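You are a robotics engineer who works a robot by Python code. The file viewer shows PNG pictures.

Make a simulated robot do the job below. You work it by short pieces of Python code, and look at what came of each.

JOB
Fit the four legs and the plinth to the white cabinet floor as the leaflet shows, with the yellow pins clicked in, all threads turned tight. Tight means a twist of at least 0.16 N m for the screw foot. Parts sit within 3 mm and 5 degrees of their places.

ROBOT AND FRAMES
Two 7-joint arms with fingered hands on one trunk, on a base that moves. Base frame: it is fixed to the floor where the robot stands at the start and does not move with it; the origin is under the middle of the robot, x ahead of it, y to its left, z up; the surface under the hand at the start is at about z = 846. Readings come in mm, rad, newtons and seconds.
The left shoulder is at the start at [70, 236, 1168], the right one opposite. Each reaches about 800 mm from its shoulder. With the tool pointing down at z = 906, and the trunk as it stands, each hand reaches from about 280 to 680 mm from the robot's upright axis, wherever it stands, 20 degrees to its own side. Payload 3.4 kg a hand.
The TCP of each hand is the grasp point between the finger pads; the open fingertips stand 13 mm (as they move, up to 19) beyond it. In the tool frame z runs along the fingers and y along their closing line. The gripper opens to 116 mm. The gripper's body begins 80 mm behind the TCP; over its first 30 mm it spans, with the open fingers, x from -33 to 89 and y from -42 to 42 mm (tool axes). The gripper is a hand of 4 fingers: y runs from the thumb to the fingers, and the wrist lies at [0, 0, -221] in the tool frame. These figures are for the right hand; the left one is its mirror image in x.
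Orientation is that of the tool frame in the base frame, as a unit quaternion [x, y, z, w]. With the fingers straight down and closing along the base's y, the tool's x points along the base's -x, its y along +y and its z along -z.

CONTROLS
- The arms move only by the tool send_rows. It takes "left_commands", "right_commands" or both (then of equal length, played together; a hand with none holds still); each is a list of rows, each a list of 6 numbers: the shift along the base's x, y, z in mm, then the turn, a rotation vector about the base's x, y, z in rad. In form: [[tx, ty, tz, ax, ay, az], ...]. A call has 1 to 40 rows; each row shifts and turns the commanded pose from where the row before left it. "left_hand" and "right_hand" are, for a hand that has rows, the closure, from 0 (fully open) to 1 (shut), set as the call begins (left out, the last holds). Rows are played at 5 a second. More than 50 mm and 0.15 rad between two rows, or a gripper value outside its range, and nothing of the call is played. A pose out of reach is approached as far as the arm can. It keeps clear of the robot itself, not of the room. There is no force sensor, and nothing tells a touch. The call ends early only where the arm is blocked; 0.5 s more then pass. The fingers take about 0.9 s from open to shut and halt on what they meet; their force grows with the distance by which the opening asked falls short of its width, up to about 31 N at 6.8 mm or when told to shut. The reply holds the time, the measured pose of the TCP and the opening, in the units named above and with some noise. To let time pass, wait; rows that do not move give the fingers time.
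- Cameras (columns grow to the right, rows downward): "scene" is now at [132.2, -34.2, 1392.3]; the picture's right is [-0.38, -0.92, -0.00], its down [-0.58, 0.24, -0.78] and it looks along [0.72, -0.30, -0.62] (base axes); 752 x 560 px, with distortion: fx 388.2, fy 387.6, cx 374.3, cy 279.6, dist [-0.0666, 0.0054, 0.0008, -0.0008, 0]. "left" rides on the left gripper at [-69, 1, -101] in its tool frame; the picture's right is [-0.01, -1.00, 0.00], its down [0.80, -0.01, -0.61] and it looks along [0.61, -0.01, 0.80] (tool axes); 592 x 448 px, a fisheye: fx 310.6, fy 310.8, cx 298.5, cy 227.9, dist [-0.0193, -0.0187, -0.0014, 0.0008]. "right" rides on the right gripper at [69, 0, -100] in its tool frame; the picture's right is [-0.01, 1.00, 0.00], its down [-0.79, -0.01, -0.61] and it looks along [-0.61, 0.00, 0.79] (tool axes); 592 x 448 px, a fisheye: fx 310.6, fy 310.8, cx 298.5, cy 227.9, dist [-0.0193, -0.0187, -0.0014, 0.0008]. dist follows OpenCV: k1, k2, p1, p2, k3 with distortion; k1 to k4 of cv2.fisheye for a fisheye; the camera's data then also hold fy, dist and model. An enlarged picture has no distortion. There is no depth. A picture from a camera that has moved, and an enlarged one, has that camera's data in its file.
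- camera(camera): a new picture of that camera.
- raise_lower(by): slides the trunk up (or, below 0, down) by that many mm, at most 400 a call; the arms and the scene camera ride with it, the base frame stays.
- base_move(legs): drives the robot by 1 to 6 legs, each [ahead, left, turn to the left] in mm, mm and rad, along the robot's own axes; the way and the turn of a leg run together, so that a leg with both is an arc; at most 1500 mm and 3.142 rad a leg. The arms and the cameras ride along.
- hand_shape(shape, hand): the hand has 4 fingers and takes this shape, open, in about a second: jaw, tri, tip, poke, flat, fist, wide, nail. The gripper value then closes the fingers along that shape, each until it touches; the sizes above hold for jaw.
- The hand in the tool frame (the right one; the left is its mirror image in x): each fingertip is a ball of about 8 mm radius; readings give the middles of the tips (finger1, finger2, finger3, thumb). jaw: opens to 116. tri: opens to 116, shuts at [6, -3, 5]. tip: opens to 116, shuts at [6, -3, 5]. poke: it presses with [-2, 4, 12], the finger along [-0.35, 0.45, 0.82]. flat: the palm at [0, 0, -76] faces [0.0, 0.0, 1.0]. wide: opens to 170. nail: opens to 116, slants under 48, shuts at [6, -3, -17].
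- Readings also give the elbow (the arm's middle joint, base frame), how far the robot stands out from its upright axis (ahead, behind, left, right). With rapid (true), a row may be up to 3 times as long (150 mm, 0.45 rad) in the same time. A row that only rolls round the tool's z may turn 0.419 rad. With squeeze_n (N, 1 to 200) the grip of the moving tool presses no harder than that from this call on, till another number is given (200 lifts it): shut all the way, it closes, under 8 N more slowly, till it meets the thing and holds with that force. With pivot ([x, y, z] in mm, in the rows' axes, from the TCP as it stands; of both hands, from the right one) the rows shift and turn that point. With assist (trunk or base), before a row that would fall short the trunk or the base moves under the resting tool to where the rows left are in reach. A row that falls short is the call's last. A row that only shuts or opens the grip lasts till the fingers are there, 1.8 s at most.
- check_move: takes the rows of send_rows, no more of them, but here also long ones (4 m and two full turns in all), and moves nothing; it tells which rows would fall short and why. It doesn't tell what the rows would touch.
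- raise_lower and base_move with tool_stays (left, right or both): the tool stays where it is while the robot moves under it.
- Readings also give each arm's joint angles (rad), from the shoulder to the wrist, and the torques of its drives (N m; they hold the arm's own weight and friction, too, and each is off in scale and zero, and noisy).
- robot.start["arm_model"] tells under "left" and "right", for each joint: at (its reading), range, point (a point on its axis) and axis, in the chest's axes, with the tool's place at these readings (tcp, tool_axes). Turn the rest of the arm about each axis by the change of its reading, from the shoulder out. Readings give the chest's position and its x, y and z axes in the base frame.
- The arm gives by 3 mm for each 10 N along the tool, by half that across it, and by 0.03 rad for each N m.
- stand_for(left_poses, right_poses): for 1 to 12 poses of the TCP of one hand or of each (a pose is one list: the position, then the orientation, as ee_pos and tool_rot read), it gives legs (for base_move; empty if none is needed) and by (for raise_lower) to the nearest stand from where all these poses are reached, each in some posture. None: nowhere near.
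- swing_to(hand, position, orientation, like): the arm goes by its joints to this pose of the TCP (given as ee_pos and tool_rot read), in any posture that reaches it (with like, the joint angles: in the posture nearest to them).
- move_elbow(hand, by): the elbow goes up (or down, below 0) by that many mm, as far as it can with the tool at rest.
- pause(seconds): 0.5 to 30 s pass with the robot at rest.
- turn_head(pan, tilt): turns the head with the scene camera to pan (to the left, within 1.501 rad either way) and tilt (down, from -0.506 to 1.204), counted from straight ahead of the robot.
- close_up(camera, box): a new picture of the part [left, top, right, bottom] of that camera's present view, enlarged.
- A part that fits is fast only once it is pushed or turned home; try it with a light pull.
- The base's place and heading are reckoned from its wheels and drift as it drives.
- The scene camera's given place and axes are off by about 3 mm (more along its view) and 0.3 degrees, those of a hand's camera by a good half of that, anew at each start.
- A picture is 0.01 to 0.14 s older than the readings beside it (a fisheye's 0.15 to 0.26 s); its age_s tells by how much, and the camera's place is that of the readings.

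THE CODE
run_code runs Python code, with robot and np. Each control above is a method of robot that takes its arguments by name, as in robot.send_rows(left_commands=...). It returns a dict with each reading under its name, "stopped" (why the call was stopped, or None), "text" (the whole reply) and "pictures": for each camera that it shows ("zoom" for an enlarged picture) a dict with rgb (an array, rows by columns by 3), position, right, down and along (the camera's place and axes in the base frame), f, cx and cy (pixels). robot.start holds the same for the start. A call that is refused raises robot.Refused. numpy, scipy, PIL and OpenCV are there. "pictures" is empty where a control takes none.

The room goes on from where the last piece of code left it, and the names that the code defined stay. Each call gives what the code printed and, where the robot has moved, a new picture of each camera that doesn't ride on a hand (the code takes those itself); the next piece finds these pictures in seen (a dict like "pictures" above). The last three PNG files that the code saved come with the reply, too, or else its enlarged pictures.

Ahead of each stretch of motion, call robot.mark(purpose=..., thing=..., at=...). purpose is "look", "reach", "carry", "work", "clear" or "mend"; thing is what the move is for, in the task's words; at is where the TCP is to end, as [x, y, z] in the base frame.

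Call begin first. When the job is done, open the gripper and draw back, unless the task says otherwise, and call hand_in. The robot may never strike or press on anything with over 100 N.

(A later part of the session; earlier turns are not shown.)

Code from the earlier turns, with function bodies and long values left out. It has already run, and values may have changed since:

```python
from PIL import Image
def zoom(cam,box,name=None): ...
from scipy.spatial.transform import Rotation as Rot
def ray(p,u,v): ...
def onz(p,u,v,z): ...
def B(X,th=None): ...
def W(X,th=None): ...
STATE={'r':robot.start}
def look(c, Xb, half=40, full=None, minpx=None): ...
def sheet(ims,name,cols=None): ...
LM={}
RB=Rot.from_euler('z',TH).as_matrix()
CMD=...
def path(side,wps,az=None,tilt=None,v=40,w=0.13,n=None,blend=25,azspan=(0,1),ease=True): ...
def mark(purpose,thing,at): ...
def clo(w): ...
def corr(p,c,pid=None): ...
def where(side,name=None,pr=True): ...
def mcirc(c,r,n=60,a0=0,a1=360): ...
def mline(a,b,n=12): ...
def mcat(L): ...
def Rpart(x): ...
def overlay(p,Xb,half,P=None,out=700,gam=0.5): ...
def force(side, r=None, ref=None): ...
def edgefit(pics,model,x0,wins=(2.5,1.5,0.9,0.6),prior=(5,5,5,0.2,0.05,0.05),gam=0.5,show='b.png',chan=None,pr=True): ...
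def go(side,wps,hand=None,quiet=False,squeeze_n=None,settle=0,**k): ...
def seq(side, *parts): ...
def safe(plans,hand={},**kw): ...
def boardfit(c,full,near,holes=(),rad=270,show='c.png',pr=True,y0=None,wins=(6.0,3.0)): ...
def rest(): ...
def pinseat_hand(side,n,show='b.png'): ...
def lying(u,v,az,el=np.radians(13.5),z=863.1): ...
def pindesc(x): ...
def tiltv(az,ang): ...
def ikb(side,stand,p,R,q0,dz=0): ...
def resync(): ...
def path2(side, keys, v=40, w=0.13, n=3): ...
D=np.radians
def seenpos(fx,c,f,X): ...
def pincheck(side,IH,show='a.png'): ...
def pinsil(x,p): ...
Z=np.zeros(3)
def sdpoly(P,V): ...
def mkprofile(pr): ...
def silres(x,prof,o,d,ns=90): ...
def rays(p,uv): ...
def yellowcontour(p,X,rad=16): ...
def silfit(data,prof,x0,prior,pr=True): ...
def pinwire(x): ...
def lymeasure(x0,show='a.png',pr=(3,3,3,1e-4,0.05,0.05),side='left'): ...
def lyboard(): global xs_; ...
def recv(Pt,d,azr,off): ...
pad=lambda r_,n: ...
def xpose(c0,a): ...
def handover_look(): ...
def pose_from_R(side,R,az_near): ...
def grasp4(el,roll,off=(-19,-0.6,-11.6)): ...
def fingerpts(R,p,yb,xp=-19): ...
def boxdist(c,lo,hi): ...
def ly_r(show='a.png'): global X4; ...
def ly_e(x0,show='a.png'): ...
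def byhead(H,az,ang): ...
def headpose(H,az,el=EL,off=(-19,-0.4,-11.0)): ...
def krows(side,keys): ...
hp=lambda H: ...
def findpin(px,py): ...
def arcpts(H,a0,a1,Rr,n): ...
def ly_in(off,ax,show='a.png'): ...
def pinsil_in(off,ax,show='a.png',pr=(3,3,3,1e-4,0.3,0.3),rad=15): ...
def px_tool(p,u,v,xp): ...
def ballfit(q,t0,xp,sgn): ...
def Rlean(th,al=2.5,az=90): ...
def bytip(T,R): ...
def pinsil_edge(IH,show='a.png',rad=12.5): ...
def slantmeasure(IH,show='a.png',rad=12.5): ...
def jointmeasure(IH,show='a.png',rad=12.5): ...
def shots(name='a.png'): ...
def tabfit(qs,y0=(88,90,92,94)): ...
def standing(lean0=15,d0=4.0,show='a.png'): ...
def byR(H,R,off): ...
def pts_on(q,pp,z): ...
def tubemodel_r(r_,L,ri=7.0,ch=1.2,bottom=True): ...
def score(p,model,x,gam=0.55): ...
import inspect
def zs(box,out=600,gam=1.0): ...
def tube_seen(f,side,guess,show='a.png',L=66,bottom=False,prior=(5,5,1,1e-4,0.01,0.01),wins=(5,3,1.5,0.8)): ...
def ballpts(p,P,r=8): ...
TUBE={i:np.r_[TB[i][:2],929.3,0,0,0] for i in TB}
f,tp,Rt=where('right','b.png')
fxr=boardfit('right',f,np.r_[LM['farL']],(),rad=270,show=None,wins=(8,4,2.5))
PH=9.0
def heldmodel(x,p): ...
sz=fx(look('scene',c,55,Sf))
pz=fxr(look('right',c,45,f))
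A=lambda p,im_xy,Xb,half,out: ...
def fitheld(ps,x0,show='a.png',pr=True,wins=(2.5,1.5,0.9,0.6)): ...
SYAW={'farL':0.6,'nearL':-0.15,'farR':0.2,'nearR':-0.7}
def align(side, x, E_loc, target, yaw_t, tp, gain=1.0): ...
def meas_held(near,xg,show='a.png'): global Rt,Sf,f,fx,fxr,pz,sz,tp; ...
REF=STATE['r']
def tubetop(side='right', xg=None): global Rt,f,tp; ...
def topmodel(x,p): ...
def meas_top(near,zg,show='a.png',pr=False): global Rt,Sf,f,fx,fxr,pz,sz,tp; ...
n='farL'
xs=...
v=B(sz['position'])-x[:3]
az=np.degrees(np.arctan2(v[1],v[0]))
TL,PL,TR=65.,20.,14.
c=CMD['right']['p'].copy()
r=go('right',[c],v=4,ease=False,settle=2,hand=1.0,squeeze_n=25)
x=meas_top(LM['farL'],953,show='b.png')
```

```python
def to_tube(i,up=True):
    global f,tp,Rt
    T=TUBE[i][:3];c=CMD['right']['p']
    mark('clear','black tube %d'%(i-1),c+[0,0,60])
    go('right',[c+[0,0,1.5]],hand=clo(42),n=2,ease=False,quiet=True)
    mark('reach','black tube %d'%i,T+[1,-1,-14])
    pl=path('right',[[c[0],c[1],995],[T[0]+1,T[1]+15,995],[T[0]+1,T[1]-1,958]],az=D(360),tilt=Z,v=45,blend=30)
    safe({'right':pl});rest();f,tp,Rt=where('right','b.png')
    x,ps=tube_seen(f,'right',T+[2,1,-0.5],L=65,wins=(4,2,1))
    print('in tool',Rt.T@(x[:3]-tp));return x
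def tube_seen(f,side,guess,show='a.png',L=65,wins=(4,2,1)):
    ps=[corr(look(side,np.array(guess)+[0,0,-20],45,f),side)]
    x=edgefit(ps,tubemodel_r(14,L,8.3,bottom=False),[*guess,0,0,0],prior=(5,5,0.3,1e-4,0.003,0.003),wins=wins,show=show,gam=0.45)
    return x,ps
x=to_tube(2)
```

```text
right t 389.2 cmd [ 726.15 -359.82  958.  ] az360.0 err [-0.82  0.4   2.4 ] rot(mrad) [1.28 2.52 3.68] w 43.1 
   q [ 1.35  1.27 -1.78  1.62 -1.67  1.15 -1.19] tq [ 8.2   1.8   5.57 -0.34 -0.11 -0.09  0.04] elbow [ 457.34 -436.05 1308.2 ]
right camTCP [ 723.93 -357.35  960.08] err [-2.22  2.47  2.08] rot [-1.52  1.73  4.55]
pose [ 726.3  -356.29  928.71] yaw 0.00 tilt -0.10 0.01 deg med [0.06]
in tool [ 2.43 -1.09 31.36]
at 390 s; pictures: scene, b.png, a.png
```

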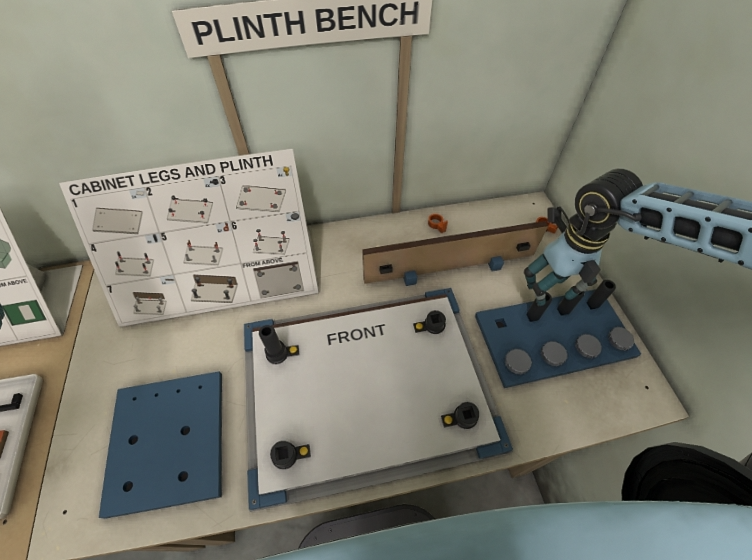

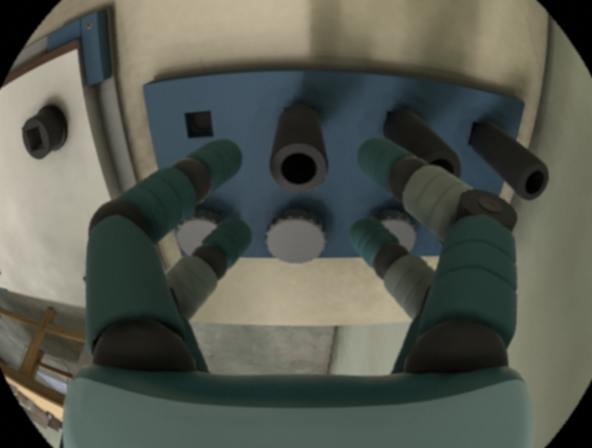

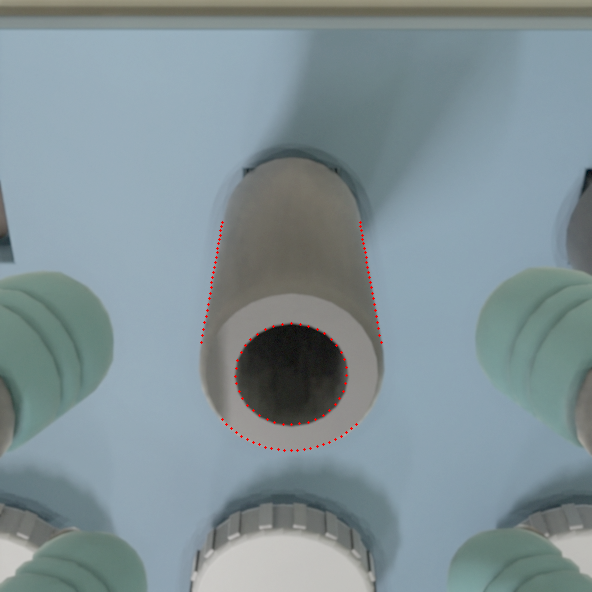

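```python
CAGE=np.array([2.4,-1.1])
def take_tube(i,x):
    global f,tp,Rt
    d=(Rt.T@(x[:3]-tp))[:2]-CAGE;g=CMD['right']['p']+[d[0]-0.7,-d[1]+0.5,0];g[2]=915
    go('right',[g],v=20,settle=1)
    f,tp,Rt=where('right');x,ps=tube_seen(f,'right',TUBE[i][:3]+[1.5,2,-0.5],wins=(3,2,1));d=(Rt.T@(x[:3]-tp))[:2]-CAGE;print('off',d)
    if np.abs(d).max()>2.5: print('NOT CLOSED');return False
    r=go('right',[g+[d[0],-d[1],0]],n=2,settle=3,ease=False,hand=1.0,squeeze_n=9);print(r['right_fingertips']);return True
def carry_tube(i,n,via,off):
    global x
    tg=np.r_[LM[n][:2]+off,968];mark('carry','black tube %d'%i,[*tg[:2],939]);c=CMD['right']['p']
    pl=seq('right',([c+[0,0,26]],dict(v=9,ease=False)),([c+[0,0,75]]+via+[tg+[0,0,18],tg],dict(v=45,blend=35)))
    safe({'right':pl})
    x=meas_held(LM[n],lambda tp,Rt,fxr:np.r_[tp+Rt@[CAGE[0],CAGE[1],-13.5]-fxr.y[:3],0,0,0]);print(STATE['r']['right_fingertips']);return x
if take_tube(2,x): x=carry_tube(2,'nearL',[],[0.5,-2.0])
```

```text
right t 390.9 cmd [ 725.48 -359.33  915.  ] az360.0 err [-1.98  1.04  1.7 ] rot(mrad) [1.28 2.52 3.68] w 43.1 
   q [ 1.26  1.2  -1.8   1.53 -1.68  1.04 -1.2 ] tq [ 8.32  2.78  5.18 -0.23 -0.15 -0.11  0.05] elbow [ 468.64 -427.28 1291.6 ]
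right camTCP [ 725.12 -358.95  914.81] err [-0.37  0.38 -0.19] rot [1.46 1.91 5.53]
pose [ 728.61 -357.46  927.87] yaw -0.00 tilt 0.01 0.04 deg med [0.1]
off [ 1.07 -0.39]
right t 393.5 cmd [ 726.56 -358.94  915.  ] az360.0 err [-0.32 -0.2   1.2 ] rot(mrad) [1.28 2.52 5.58] w 3.2 
   q [ 1.25  1.19 -1.8   1.52 -1.68  1.04 -1.2 ] tq [ 8.8   3.01  5.57 -0.32 -0.08 -0.1   0.02] elbow [ 471.72 -426.75 1290.2 ]
[[18.7, 8.0, 3.2], [-18.8, 6.3, 3.8], [-18.4, -7.0, 4.1], [19.3, -7.3, 2.7]]
right t 398.5 cmd [562.85 155.86 968.  ] az360.0 err [-2.16  1.08  1.6 ] rot(mrad) [1.28 2.52 5.58] w 0.8 
   q [ 1.23 -0.05 -1.79  1.71 -1.94  1.43  0.24] tq [ 9.18 -1.56  5.64  1.61 -0.15 -0.09  0.01] elbow [ 607.39 -142.13 1245.4 ]
right camTCP [560.77 157.13 968.27] err [-2.08  1.28  0.27] rot [-2.24  2.53  4.42]
scene board seen off by [-0.11 -0.81 -0.44] mrad [ 1.2  -1.06  0.73] n(u,v) 131 108 of 239 med mm 0.01 
right board seen off by [ 1.4   0.15 -0.06] mrad [0.   0.03 0.01] n(u,v) 44 47 of 91 med mm 0.02 
pose [560.14 159.58 982.18] yaw -3.30 tilt -1.51 -2.46 deg med [0.16, 0.04]
peg end [563.78 157.34 897.28] off [ 1.44 -0.52]
[[18.9, 2.5, 1.4], [-19.4, 4.7, 4.2], [-18.4, -7.0, 4.1], [18.0, -2.5, 2.8]]
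at 399 s; pictures: scene, a.png
```

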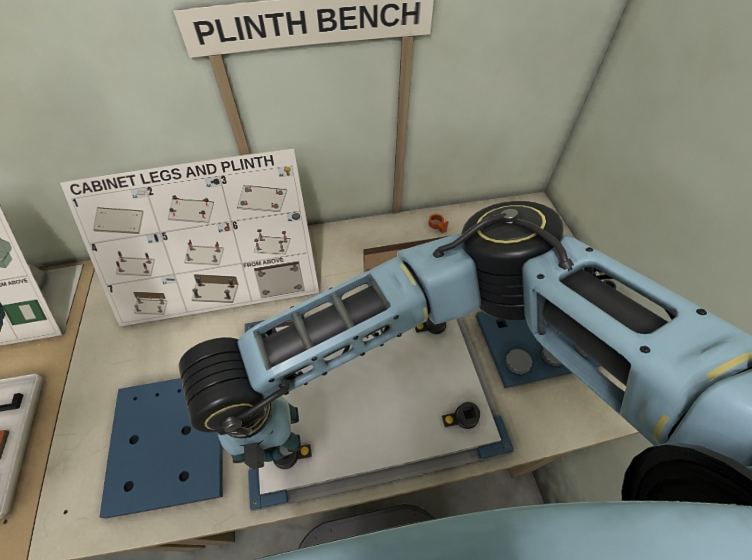

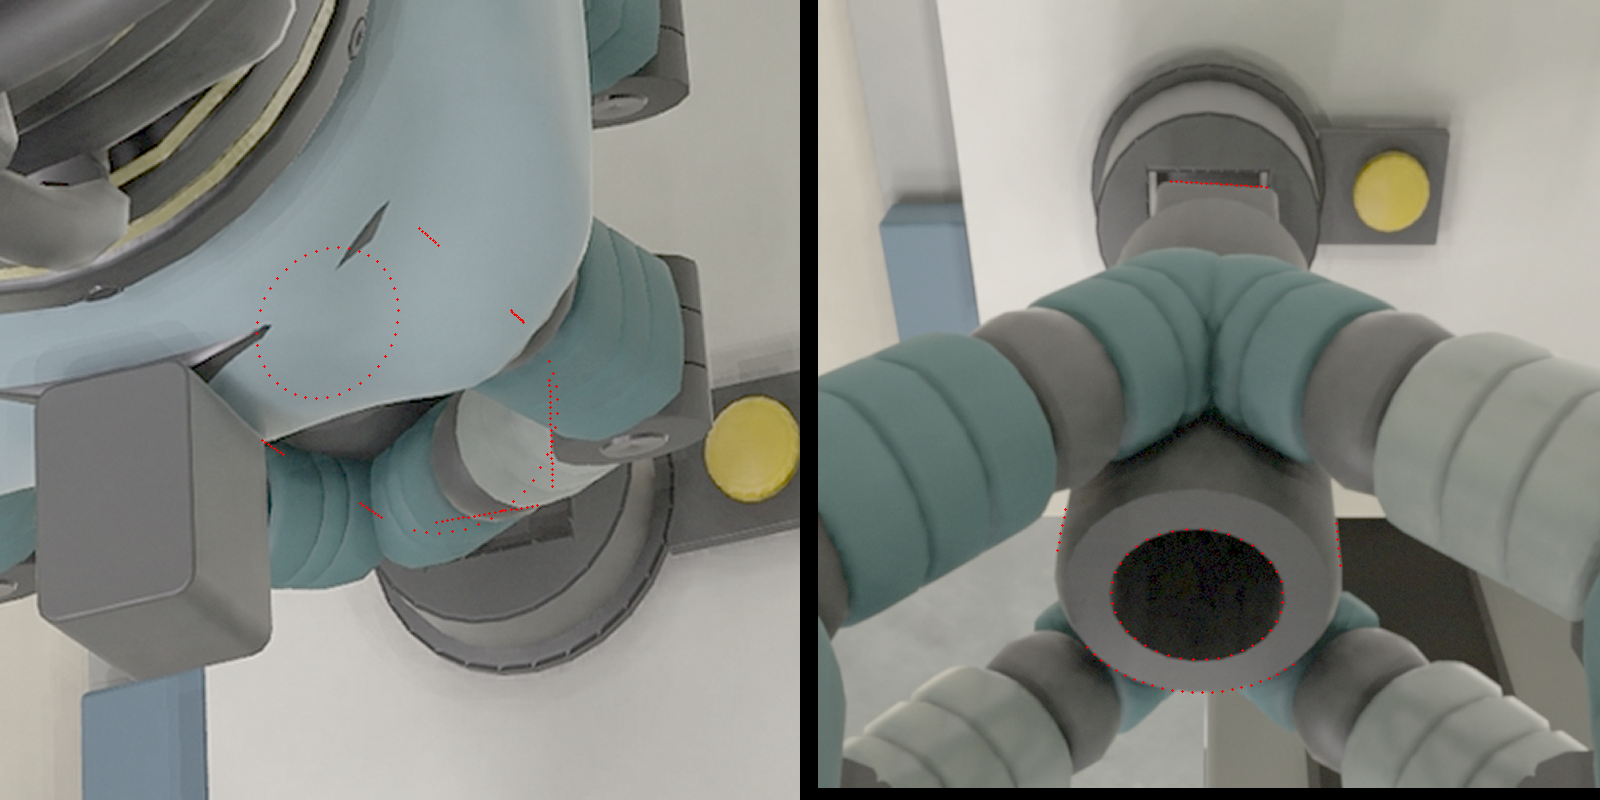

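```python
def heldmodel_h(x,p):
    v=Rpart(x).T@(B(p['position'])-x[:3]);a=np.arctan2(v[1],v[0]);az=np.degrees(a);dd=np.hypot(v[0],v[1]);s=np.arccos(TR/dd)
    e1,e2=[TR*np.array([np.cos(a+k*s),np.sin(a+k*s),0]) for k in(1,-1)];zb=-TL-PL
    k=np.round(a/(np.pi/2));n=np.array([np.cos(k*np.pi/2),np.sin(k*np.pi/2),0]);t=np.array([-n[1],n[0],0])
    parts=[mcirc((0,0,0),8.3,40),mline(e1+[0,0,-2],e1+[0,0,-9],5),mline(e2+[0,0,-2],e2+[0,0,-9],5),mcirc((0,0,-0.1),TR-1.0,24,az+125,az+235),
       mline(n*(PH-0.3)-t*7+[0,0,zb],n*(PH-0.3)+t*7+[0,0,zb],20)]
    if HM['sh']: parts+=[mcirc((0,0,-TL),TR-0.1,16,az-50,az+50)]+[mline(n*(PH-.3)+q*t*PH+[0,0,zb+2],n*(PH-.3)+q*t*PH+[0,0,zb+HM['sd']],8) for q in(1,-1)]
    return mcat(parts)
HM=dict(sh=True,sd=9)
def fith(x0,show='a.png',zs=0.6):
    x=edgefit([pz],heldmodel_h,x0,prior=(5,5,zs,0.2,0.1,0.1),wins=(1.5,0.9,0.6),show=None,gam=0.45);c=x[:3]+[0,0,-50]
    E=x[:3]+Rpart(x)@[0,0,-TL-PL]
    sheet([overlay(pz,c,45,heldmodel_h(x,pz)[0]@Rpart(x).T+x[:3],out=800,gam=0.45),overlay(pz,E+[6,0,0],22,heldmodel_h(x,pz)[0]@Rpart(x).T+x[:3],out=800,gam=0.45)],show)
    print('peg end',E);return x
x=fith(x);print(LM['nearL'])
```

```text
pose [560.28 159.58 982.37] yaw -3.40 tilt -1.26 -2.47 deg med [0.06]
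peg end [563.94 157.71 897.47]
[562.35 157.86 863.85]
at 399 s; pictures: a.png
```

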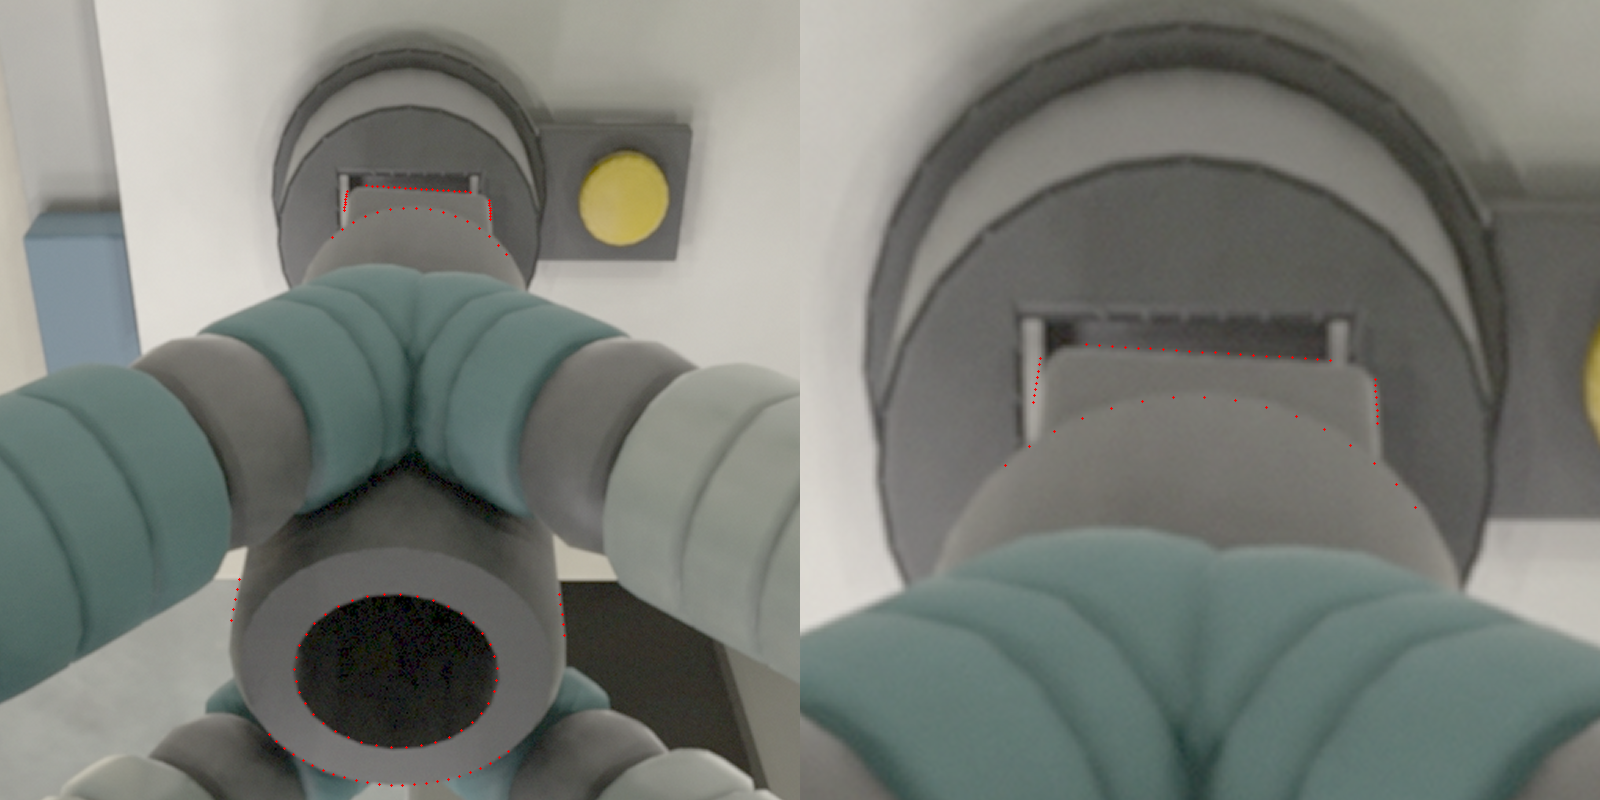

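```python
def meas_h(n,xg,show='a.png'):
    global f,tp,Rt,fxr,pz
    rest();f,tp,Rt=where('right');fxr=boardfit('right',f,LM[n],(),rad=270,show=None,wins=(8,4,2.5))
    pz=fxr(look('right',tp+[0,0,-25],45,f))
    x=fith(xg(),show);E=x[:3]+Rpart(x)@[0,0,-TL-PL];print('off',E[:2]-LM[n][:2]);return x
def hold_rel(x):
    # part pose relative to the fixed hand camera
    p=pz;R=np.stack([p['right'],p['down'],p['along']],1);return R.T@(W(x[:3])-p['position']),R.T@RB@Rpart(x)
def from_rel(rel):
    p=pz;R=np.stack([p['right'],p['down'],p['along']],1);return xpose(B(p['position']+R@rel[0]),RB.T@R@rel[1])
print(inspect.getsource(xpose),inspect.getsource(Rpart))
def lower_align(n,x,z=890.8):
    rel=hold_rel(x);pn,az,tl=align('right',x,[0,0,-TL-PL],[*LM[n][:2],z],D(SYAW[n]),tp)
    go('right',[pn],az=az,tilt=tl,v=6,w=0.04,n=3)
    return meas_h(n,lambda:from_rel(rel))
x=lower_align('nearL',x)
```

```text
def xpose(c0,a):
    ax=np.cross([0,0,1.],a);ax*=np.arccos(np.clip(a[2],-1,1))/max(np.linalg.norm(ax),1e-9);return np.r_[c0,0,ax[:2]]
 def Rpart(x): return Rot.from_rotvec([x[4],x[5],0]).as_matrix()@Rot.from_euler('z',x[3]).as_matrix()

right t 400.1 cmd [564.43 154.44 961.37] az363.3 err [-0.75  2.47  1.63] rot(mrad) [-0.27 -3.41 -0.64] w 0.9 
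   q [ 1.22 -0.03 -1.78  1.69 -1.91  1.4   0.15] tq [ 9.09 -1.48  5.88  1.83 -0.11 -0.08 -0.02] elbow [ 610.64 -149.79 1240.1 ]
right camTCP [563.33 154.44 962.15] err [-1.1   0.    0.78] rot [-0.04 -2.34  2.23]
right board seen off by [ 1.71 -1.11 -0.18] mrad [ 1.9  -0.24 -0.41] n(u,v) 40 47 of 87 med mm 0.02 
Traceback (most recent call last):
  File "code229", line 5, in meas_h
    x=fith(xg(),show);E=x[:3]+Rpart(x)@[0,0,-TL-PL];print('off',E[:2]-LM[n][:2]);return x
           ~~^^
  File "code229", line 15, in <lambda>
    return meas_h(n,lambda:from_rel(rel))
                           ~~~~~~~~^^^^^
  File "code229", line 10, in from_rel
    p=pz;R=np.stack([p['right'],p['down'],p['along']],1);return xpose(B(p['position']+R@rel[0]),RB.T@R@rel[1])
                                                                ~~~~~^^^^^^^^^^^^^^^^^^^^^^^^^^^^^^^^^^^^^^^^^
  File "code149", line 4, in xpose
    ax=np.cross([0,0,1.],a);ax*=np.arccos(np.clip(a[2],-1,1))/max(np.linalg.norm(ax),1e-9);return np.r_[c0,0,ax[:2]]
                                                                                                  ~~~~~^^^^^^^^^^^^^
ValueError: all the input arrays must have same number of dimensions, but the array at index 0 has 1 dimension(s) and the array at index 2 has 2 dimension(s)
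at 401 s; pictures: scene, 2010_zoom.png, 2011_zoom.png, 2012_zoom.png
```

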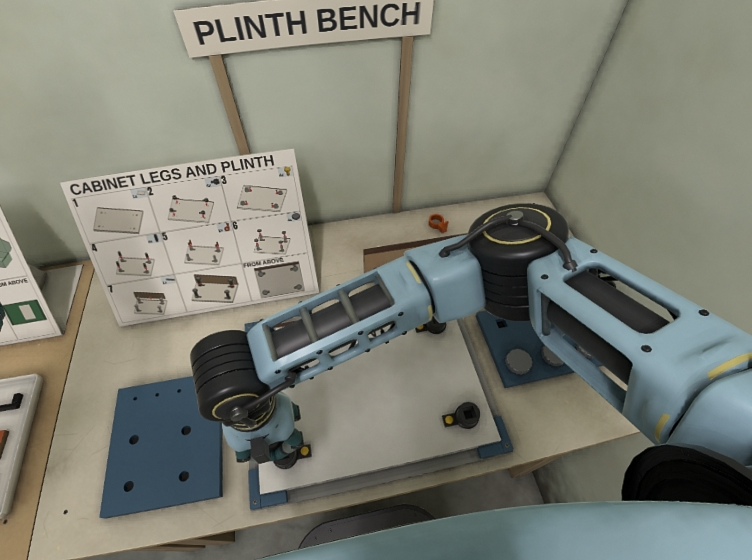

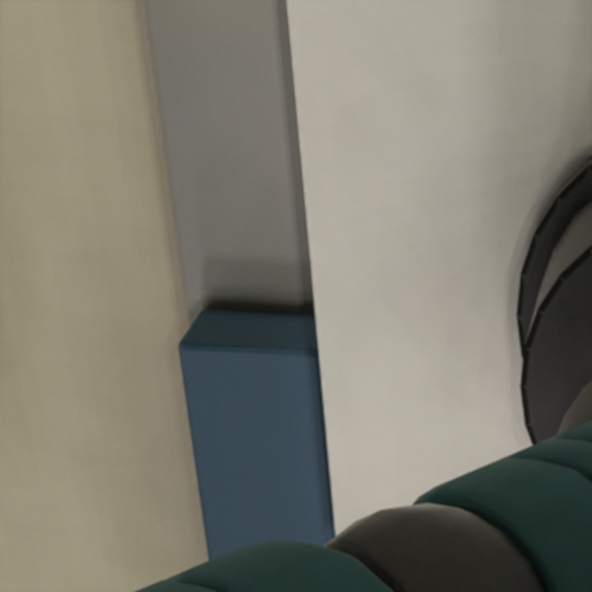

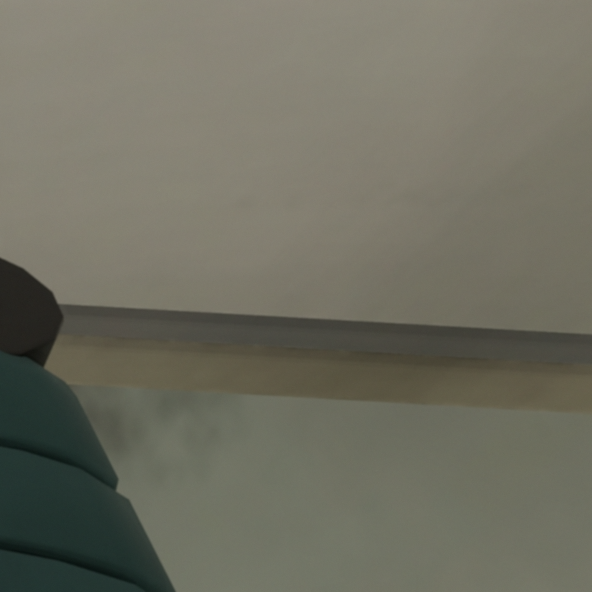

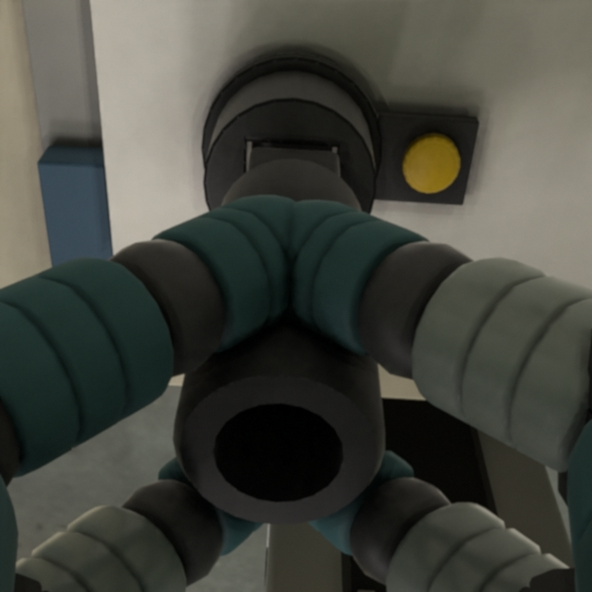

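```python
def xfrom(c,R):
    a=R[:,2];ax=np.cross([0,0,1.],a);ax*=np.arccos(np.clip(a[2],-1,1))/max(np.linalg.norm(ax),1e-9)
    R0=Rot.from_rotvec(-ax).as_matrix()@R;return np.r_[c,np.arctan2(R0[1,0],R0[0,0]),ax[:2]]
def from_rel(rel):
    p=pz;R=np.stack([p['right'],p['down'],p['along']],1);return xfrom(B(p['position']+R@rel[0]),RB.T@R@rel[1])
x=fith(np.r_[LM['nearL'][:2]+[0.3,0],976.2,0,0,0]);print(x[:2]+(Rpart(x)@[0,0,-85])[:2]-LM['nearL'][:2])
```

```text
pose [562.94 157.96 976.23] yaw -0.08 tilt 0.03 -0.20 deg med [0.09]
peg end [563.24 158.01 891.23]
[0.89 0.15]
at 401 s; pictures: a.png
```

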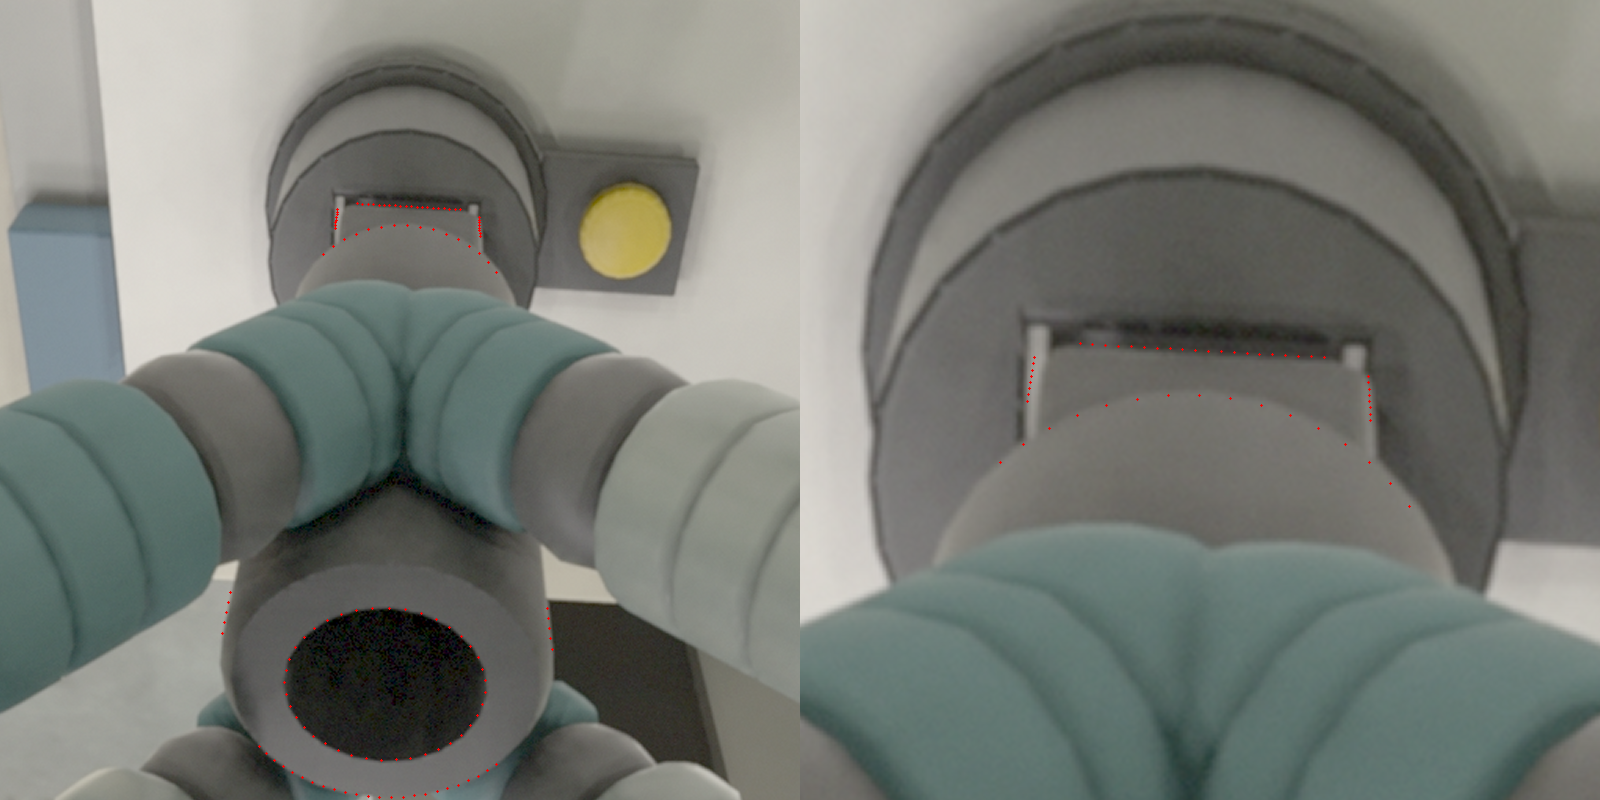

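```python
def insert_tube(i,n,x):
    global REF
    REF=STATE['r'];E=x[:3]+Rpart(x)@[0,0,-TL-PL];c=CMD['right']['p']+np.r_[LM[n][:2]-E[:2],0];drop=x[2]-952.6
    mark('work','black tube %d'%i,c+[0,0,-drop])
    r=go('right',[c+[0,0,-1],c+[0,0,-10]],v=3.6,ease=False,blend=0.5);F=force('right',None,REF);print(F)
    if F[2]>5: print('CAUGHT');return None
    r=go('right',[c+[0,0,-drop-6]],v=5,ease=False,settle=1);print(force('right',None,REF),r['right_fingertips'])
    return check_top(n)
def check_top(n,zg=952.6):
    global f,tp,Rt,fxr,pz
    f,tp,Rt=where('right');fxr=boardfit('right',f,LM[n],(),rad=270,show=None,wins=(8,4,2.5));c=np.r_[LM[n][:2],zg];pz=fxr(look('right',c+[0,0,-30],45,f))
    x=edgefit([pz],topmodel,[*c,0,0,0],prior=(0.5,3,5,1e-4,1e-4,1e-4),wins=(3,1.5,0.8),show=None,gam=0.45)
    sheet([overlay(pz,c+[0,0,-40],50,topmodel(x,pz)[0]+x[:3],out=700,gam=0.45)],'a.png');return x
xt=insert_tube(2,'nearL',x)
```

```text
right t 401.5 cmd [563.53 154.29 951.37] az363.3 err [-1.09  1.09  0.23] rot(mrad) [-0.22 -3.42  1.28] w 0.3 
   q [ 1.21 -0.03 -1.8   1.68 -1.93  1.37  0.15] tq [ 8.72 -1.59  5.28  2.12  0.03 -0.12  0.03] elbow [ 604.13 -147.   1233.7 ]
[ 0.73 -0.17  1.19]
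right t 402.6 cmd [563.53 154.29 931.74] az363.3 err [-2.21  0.76  6.66] rot(mrad) [ 2.29 -4.62 -0.71] w 1.1 
   q [ 1.18 -0.04 -1.83  1.64 -1.95  1.35  0.13] tq [ 5.43 -1.54  1.12  0.19  0.1  -0.26 -0.01] elbow [ 601.4  -147.51 1228.8 ]
[ 1.58 -1.3  15.62] [[18.9, 2.5, 1.4], [-19.3, 0.3, 1.2], [-18.7, -4.9, 3.6], [18.0, -2.5, 2.8]]
right camTCP [562.18 157.23 937.02] err [-1.35  2.93  5.28] rot [ 5.67 -5.53  0.98]
right board seen off by [ 3.9   1.55 -0.31] mrad [ 2.19  1.29 -0.02] n(u,v) 45 41 of 86 med mm 0.01 
pose [561.53 158.4  953.09] yaw -0.00 tilt 0.00 -0.00 deg med [0.12]
at 403 s; pictures: scene, a.png
```

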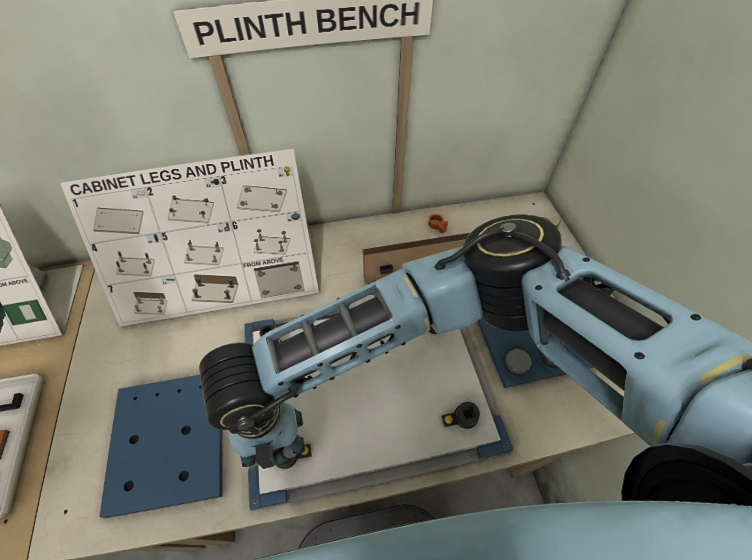

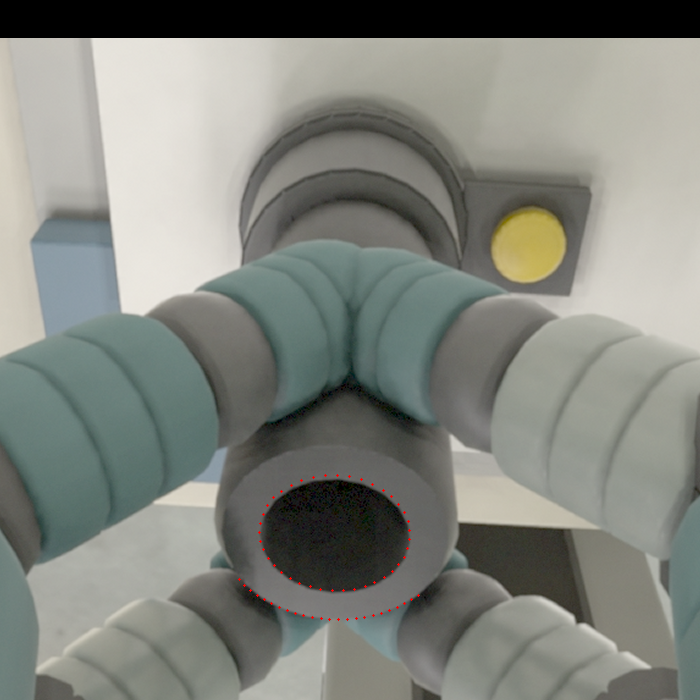

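```python
def to_tube(i,w=42):
    global f,tp,Rt
    T=TUBE[i][:3];c=CMD['right']['p']
    mark('clear','black tube %d'%(i-1),c+[0,0,60])
    go('right',[c+[0,0,5]],hand=clo(w),n=3,ease=False,quiet=True)
    mark('reach','black tube %d'%i,T+[1,-1,-14])
    pl=path('right',[[c[0],c[1],998],[T[0]+1,T[1]+15,998],[T[0]+2,T[1]-0.5,958]],az=D(360),tilt=Z,v=45,blend=30)
    safe({'right':pl});rest();f,tp,Rt=where('right','b.png')
    x,ps=tube_seen(f,'right',T+[2,1,-0.5],L=65,wins=(4,2,1))
    print('in tool',Rt.T@(x[:3]-tp));return x
x=to_tube(3)
fc=corr(f,'right');o=Rt.T@(B(fc['position'])-tp)
for px in [(487,205),(515,230),(515,300),(87,260),(100,215),(530,400),(66,400)]:
    d=Rt.T@RB.T@ray(fc,*px);t=(19-o[0])/d[0];print(px,o+t*d)
```

```text
right t 408.5 cmd [ 726.85 -429.42  958.  ] az360.0 err [-1.51  0.59  2.8 ] rot(mrad) [-3.8  -1.24 -0.12] w 43.0 
   q [ 1.37  1.3  -1.81  1.45 -1.58  1.14 -1.42] tq [ 8.63  1.88  5.55 -0.4  -0.08  0.01  0.03] elbow [ 448.15 -438.56 1311.1 ]
right camTCP [ 725.68 -428.86  961.07] err [-1.16  0.57  3.07] rot [-5.33 -0.57 -0.99]
pose [ 726.29 -427.51  928.48] yaw -0.00 tilt -0.08 0.02 deg med [0.07]
in tool [ 0.59 -1.52 32.58]
(487, 205) [ 19.    61.27 -23.6 ]
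(515, 230) [ 19.    65.25 -37.19]
(515, 300) [ 19.    48.92 -63.37]
(87, 260) [ 19.   -58.3  -49.04]
(100, 215) [ 19.  -66.  -27.7]
(530, 400) [ 19.    41.69 -88.22]
(66, 400) [ 19.   -44.78 -88.19]
at 409 s; pictures: scene, b.png, a.png
```

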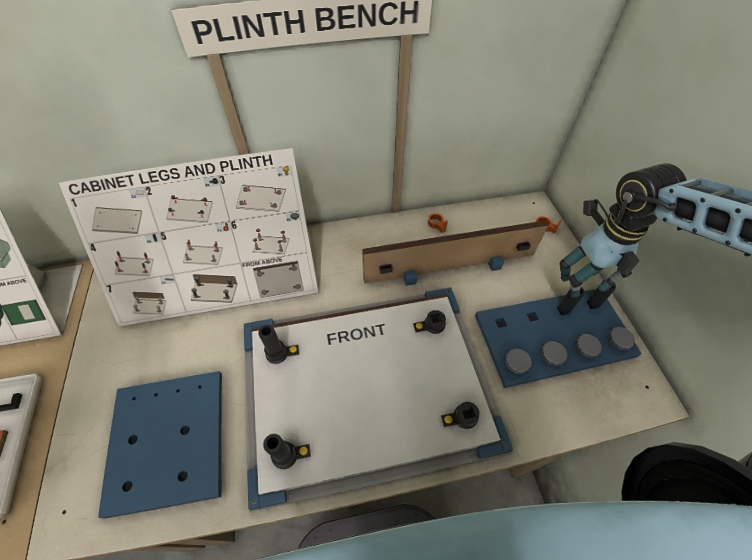

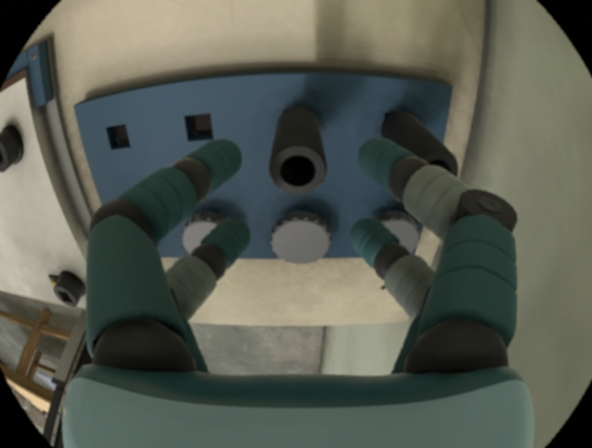

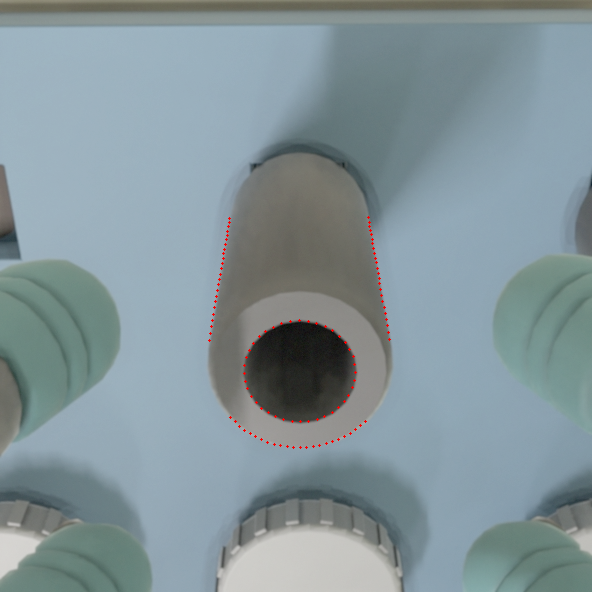

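```python
for px,z in [((487,50),846),((480,120),846),((470,170),846),((325,332),0),((323,362),0),((452,83),856),((77,104),856)]: print(px,B(onz(fc,*px,z)))
z1=zoom('right',[430,20,530,120]);z2=zoom('right',[280,300,380,380]);z3=zoom('scene',[600,300,752,460])
sheet([Image.fromarray((255*(z['rgb']/255.)**0.7).astype(np.uint8)) for z in(z1,z2,z3)],'a.png')
```

```text
(487, 50) [ 795.05 -569.64  846.  ]
(480, 120) [ 735.99 -572.74  846.  ]
(470, 170) [ 690.17 -574.22  846.  ]
(325, 332) [-815.64 -578.61    0.  ]
(323, 362) [-1217.98  -587.31     0.  ]
(452, 83) [ 763.61 -535.91  856.  ]
(77, 104) [ 762.71 -253.89  856.  ]
at 409 s; pictures: none, as the robot has not moved
```

```python
def take_tube(i,x):
    global f,tp,Rt
    d=(Rt.T@(x[:3]-tp))[:2]-CAGE;g=CMD['right']['p']+[d[0],-d[1],0];g[2]=915
    go('right',[g],v=20,settle=1)
    f,tp,Rt=where('right');x,ps=tube_seen(f,'right',TUBE[i][:3]+[1.5,2,-0.5],wins=(3,2,1));d=(Rt.T@(x[:3]-tp))[:2]-CAGE;print('off',d)
    if np.abs(d).max()>2.5: print('NOT CLOSED');return False
    r=go('right',[g+[d[0],-d[1],0]],n=2,settle=3,ease=False,hand=1.0,squeeze_n=9);print(r['right_fingertips']);return True
def carry_tube(i,n,via,off):
    global x
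    tg=np.r_[LM[n][:2]+off,968];mark('carry','black tube %d'%i,[*tg[:2],939]);c=CMD['right']['p']
    pl=seq('right',([c+[0,0,26]],dict(v=9,ease=False)),([c+[0,0,75]]+via+[tg+[0,0,18],tg],dict(v=45,blend=35)))
    safe({'right':pl})
    x=meas_held(LM[n],lambda:0 if False else None) if False else meas_held(LM[n],lambda tp,Rt,fxr:np.r_[tp+Rt@[CAGE[0],CAGE[1],-13.5]-fxr.y[:3],0,0,0]);print(STATE['r']['right_fingertips']);return x
if take_tube(3,x): x=carry_tube(3,'farR',[],[1.0,-1.5])
```

```text
right t 410.2 cmd [ 725.03 -429.    915.  ] az360.0 err [ 1.4  -0.14  2.  ] rot(mrad) [-2.52  1.28 -0.12] w 43.0 
   q [ 1.27  1.23 -1.83  1.35 -1.56  1.02 -1.44] tq [ 8.37  3.17  4.86 -0.64 -0.13 -0.1   0.02] elbow [ 460.4  -431.94 1295.4 ]
right camTCP [ 724.6  -428.34  916.77] err [-0.43  0.66  1.77] rot [-3.64  2.21 -2.32]
pose [ 727.33 -427.36  927.58] yaw 0.00 tilt -0.02 0.02 deg med [0.23]
off [0.31 0.15]
right t 412.8 cmd [ 725.34 -429.15  915.  ] az360.0 err [0.98 0.16 2.1 ] rot(mrad) [-3.8  -1.24 -0.12] w 0.0 
   q [ 1.27  1.23 -1.83  1.35 -1.56  1.02 -1.44] tq [ 9.01  3.58  4.95 -0.7  -0.05 -0.04  0.  ] elbow [ 460.64 -432.27 1297.  ]
[[18.6, 3.9, 3.2], [-19.0, 3.9, 1.8], [-18.9, -4.3, 3.2], [18.5, -1.6, 2.1]]
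right t 416.6 cmd [ 746.98 -154.45  968.  ] az360.0 err [-1.42  0.33 -1.1 ] rot(mrad) [-3.8  -1.24 -0.12] w 0.0 
   q [ 1.39  0.84 -1.78  1.74 -1.76  1.25 -0.63] tq [10.95  1.41  5.89  0.52 -0.1  -0.05 -0.01] elbow [ 551.8  -367.01 1294.8 ]
right camTCP [ 745.16 -153.03  968.25] err [-1.82  1.43  0.25] rot [-4.4   0.7  -1.43]
scene board seen off by [-0.17 -0.74 -0.4 ] mrad [ 1.41 -0.36  2.29] n(u,v) 224 233 of 457 med mm 0.01 
right board seen off by [ 1.83  2.02 -0.58] mrad [ 0.15 -0.4   1.2 ] n(u,v) 90 58 of 148 med mm 0.02 
pose [ 745.38 -154.5   981.21] yaw -0.36 tilt 0.27 0.71 deg med [0.12, 0.06]
peg end [ 744.33 -154.1   896.22] off [-1.65 -1.14]
[[18.9, 2.3, 3.3], [-18.9, 3.8, 1.9], [-18.8, -2.9, 2.3], [20.5, -2.9, 3.3]]
at 417 s; pictures: scene, a.png
```

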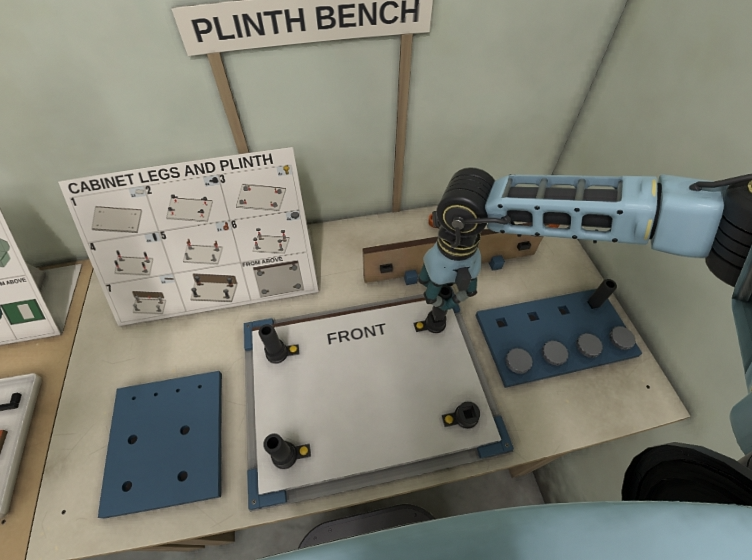

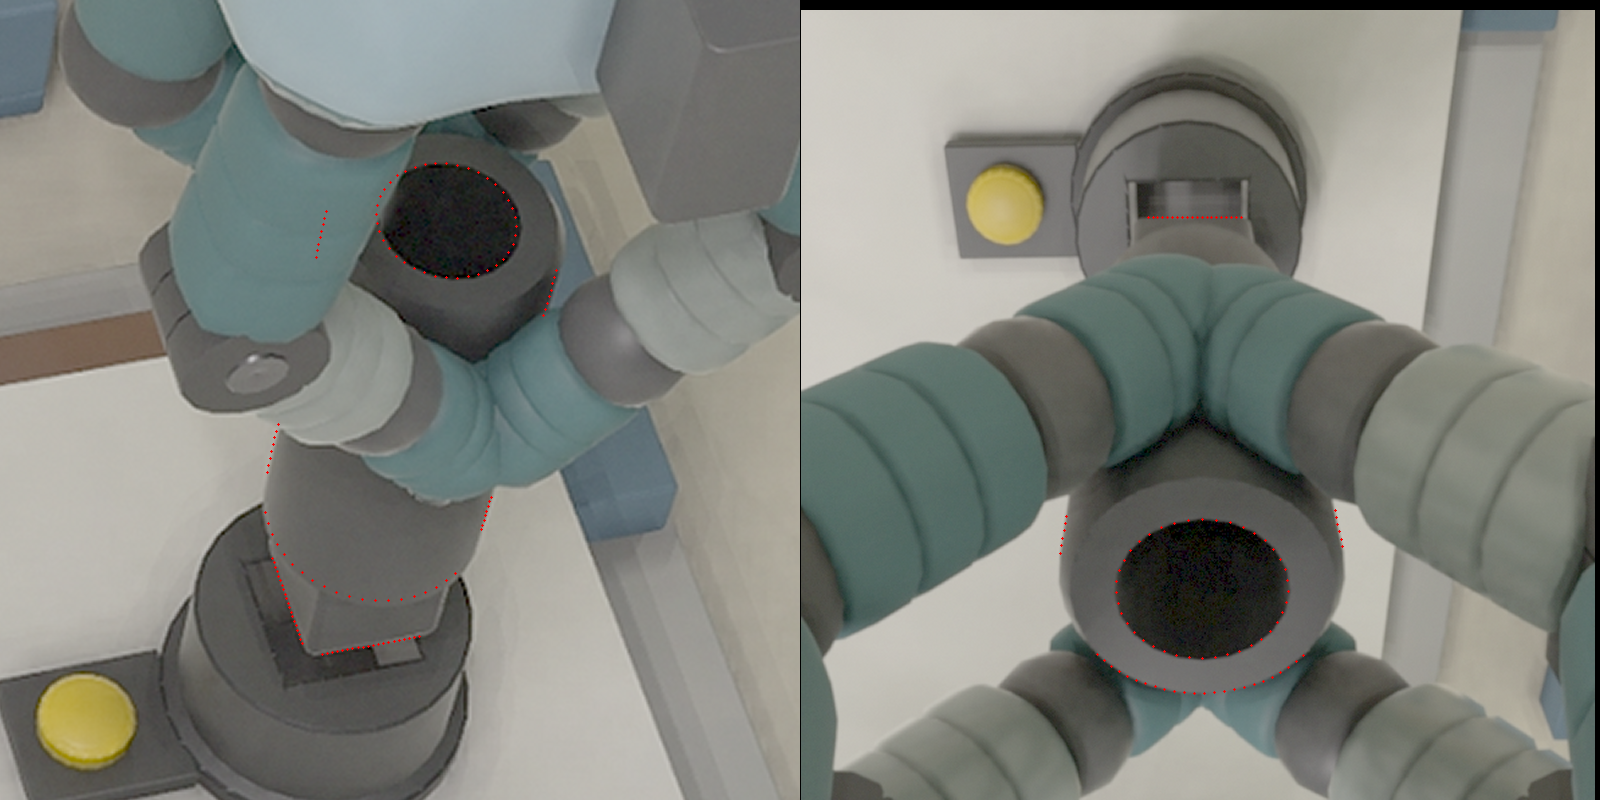

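```python
HM['sh']=False
rel=hold_rel(x);pn,az,tl=align('right',x,[0,0,-TL-PL],[*LM['farR'][:2],890.8],D(SYAW['farR']),tp)
go('right',[pn],az=az,tilt=tl,v=6,w=0.04,n=3)
x=meas_held(LM['farR'],lambda tp,Rt,fxr:from_rel(rel),show='b.png')
E=x[:3]+Rpart(x)@[0,0,-TL-PL]
if np.abs(E[:2]-LM['farR'][:2]).max()<2 and abs(np.degrees(x[3]))<1.5: xt=insert_tube(3,'farR',x)
```

```text
right t 418.2 cmd [ 747.73 -152.97  962.58] az360.6 err [-0.97 -0.77  1.32] rot(mrad) [-3.58  5.45 -1.69] w 0.0 
   q [ 1.38  0.83 -1.79  1.73 -1.78  1.24 -0.63] tq [10.79  1.33  5.62  0.52 -0.12 -0.06  0.04] elbow [ 552.26 -366.8  1289.9 ]
right camTCP [ 746.14 -153.97  963.3 ] err [-1.59 -1.01  0.72] rot [-4.39  5.02 -2.57]
scene board seen off by [-0.19 -0.76 -0.36] mrad [ 1.45 -0.04  2.54] n(u,v) 221 235 of 456 med mm 0.01 
right board seen off by [ 2.   -0.23 -0.74] mrad [-0.1  -0.24  1.83] n(u,v) 82 55 of 137 med mm 0.02 
pose [ 746.03 -152.94  976.19] yaw 0.84 tilt -0.64 -0.08 deg med [0.14, 0.08]
peg end [ 746.14 -153.89  891.19] off [ 0.16 -0.94]
right t 419.6 cmd [ 747.57 -152.03  952.58] az360.6 err [-0.31  1.5   0.22] rot(mrad) [-2.94  3.56 -1.68] w 0.0 
   q [ 1.36  0.81 -1.8   1.71 -1.79  1.22 -0.63] tq [11.19  0.79  5.85  0.45 -0.11 -0.06  0.  ] elbow [ 554.84 -363.55 1284.1 ]
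[-0.27 -0.1   0.91]
right t 420.8 cmd [ 747.57 -152.03  932.99] az360.6 err [-1.65  1.64  6.21] rot(mrad) [-1.68 -0.24 -1.66] w 0.0 
   q [ 1.33  0.8  -1.8   1.67 -1.81  1.19 -0.64] tq [ 6.66  0.43  2.46  0.61  0.14 -0.44  0.05] elbow [ 553.74 -360.01 1278.  ]
[-0.34 -1.98 13.  ] [[19.0, 3.2, 1.9], [-18.9, 3.8, 1.9], [-19.2, -3.2, 2.2], [20.0, -3.8, 2.1]]
right camTCP [ 746.85 -150.39  939.37] err [-0.72  1.64  6.38] rot [-2.71  1.62 -3.33]
right board seen off by [ 2.42  1.24 -0.04] mrad [-1.13 -0.17  1.34] n(u,v) 69 56 of 126 med mm 0.01 
pose [ 746.24 -150.58  952.34] yaw 0.00 tilt -0.00 0.00 deg med [0.08]
at 421 s; pictures: scene, b.png, a.png
```

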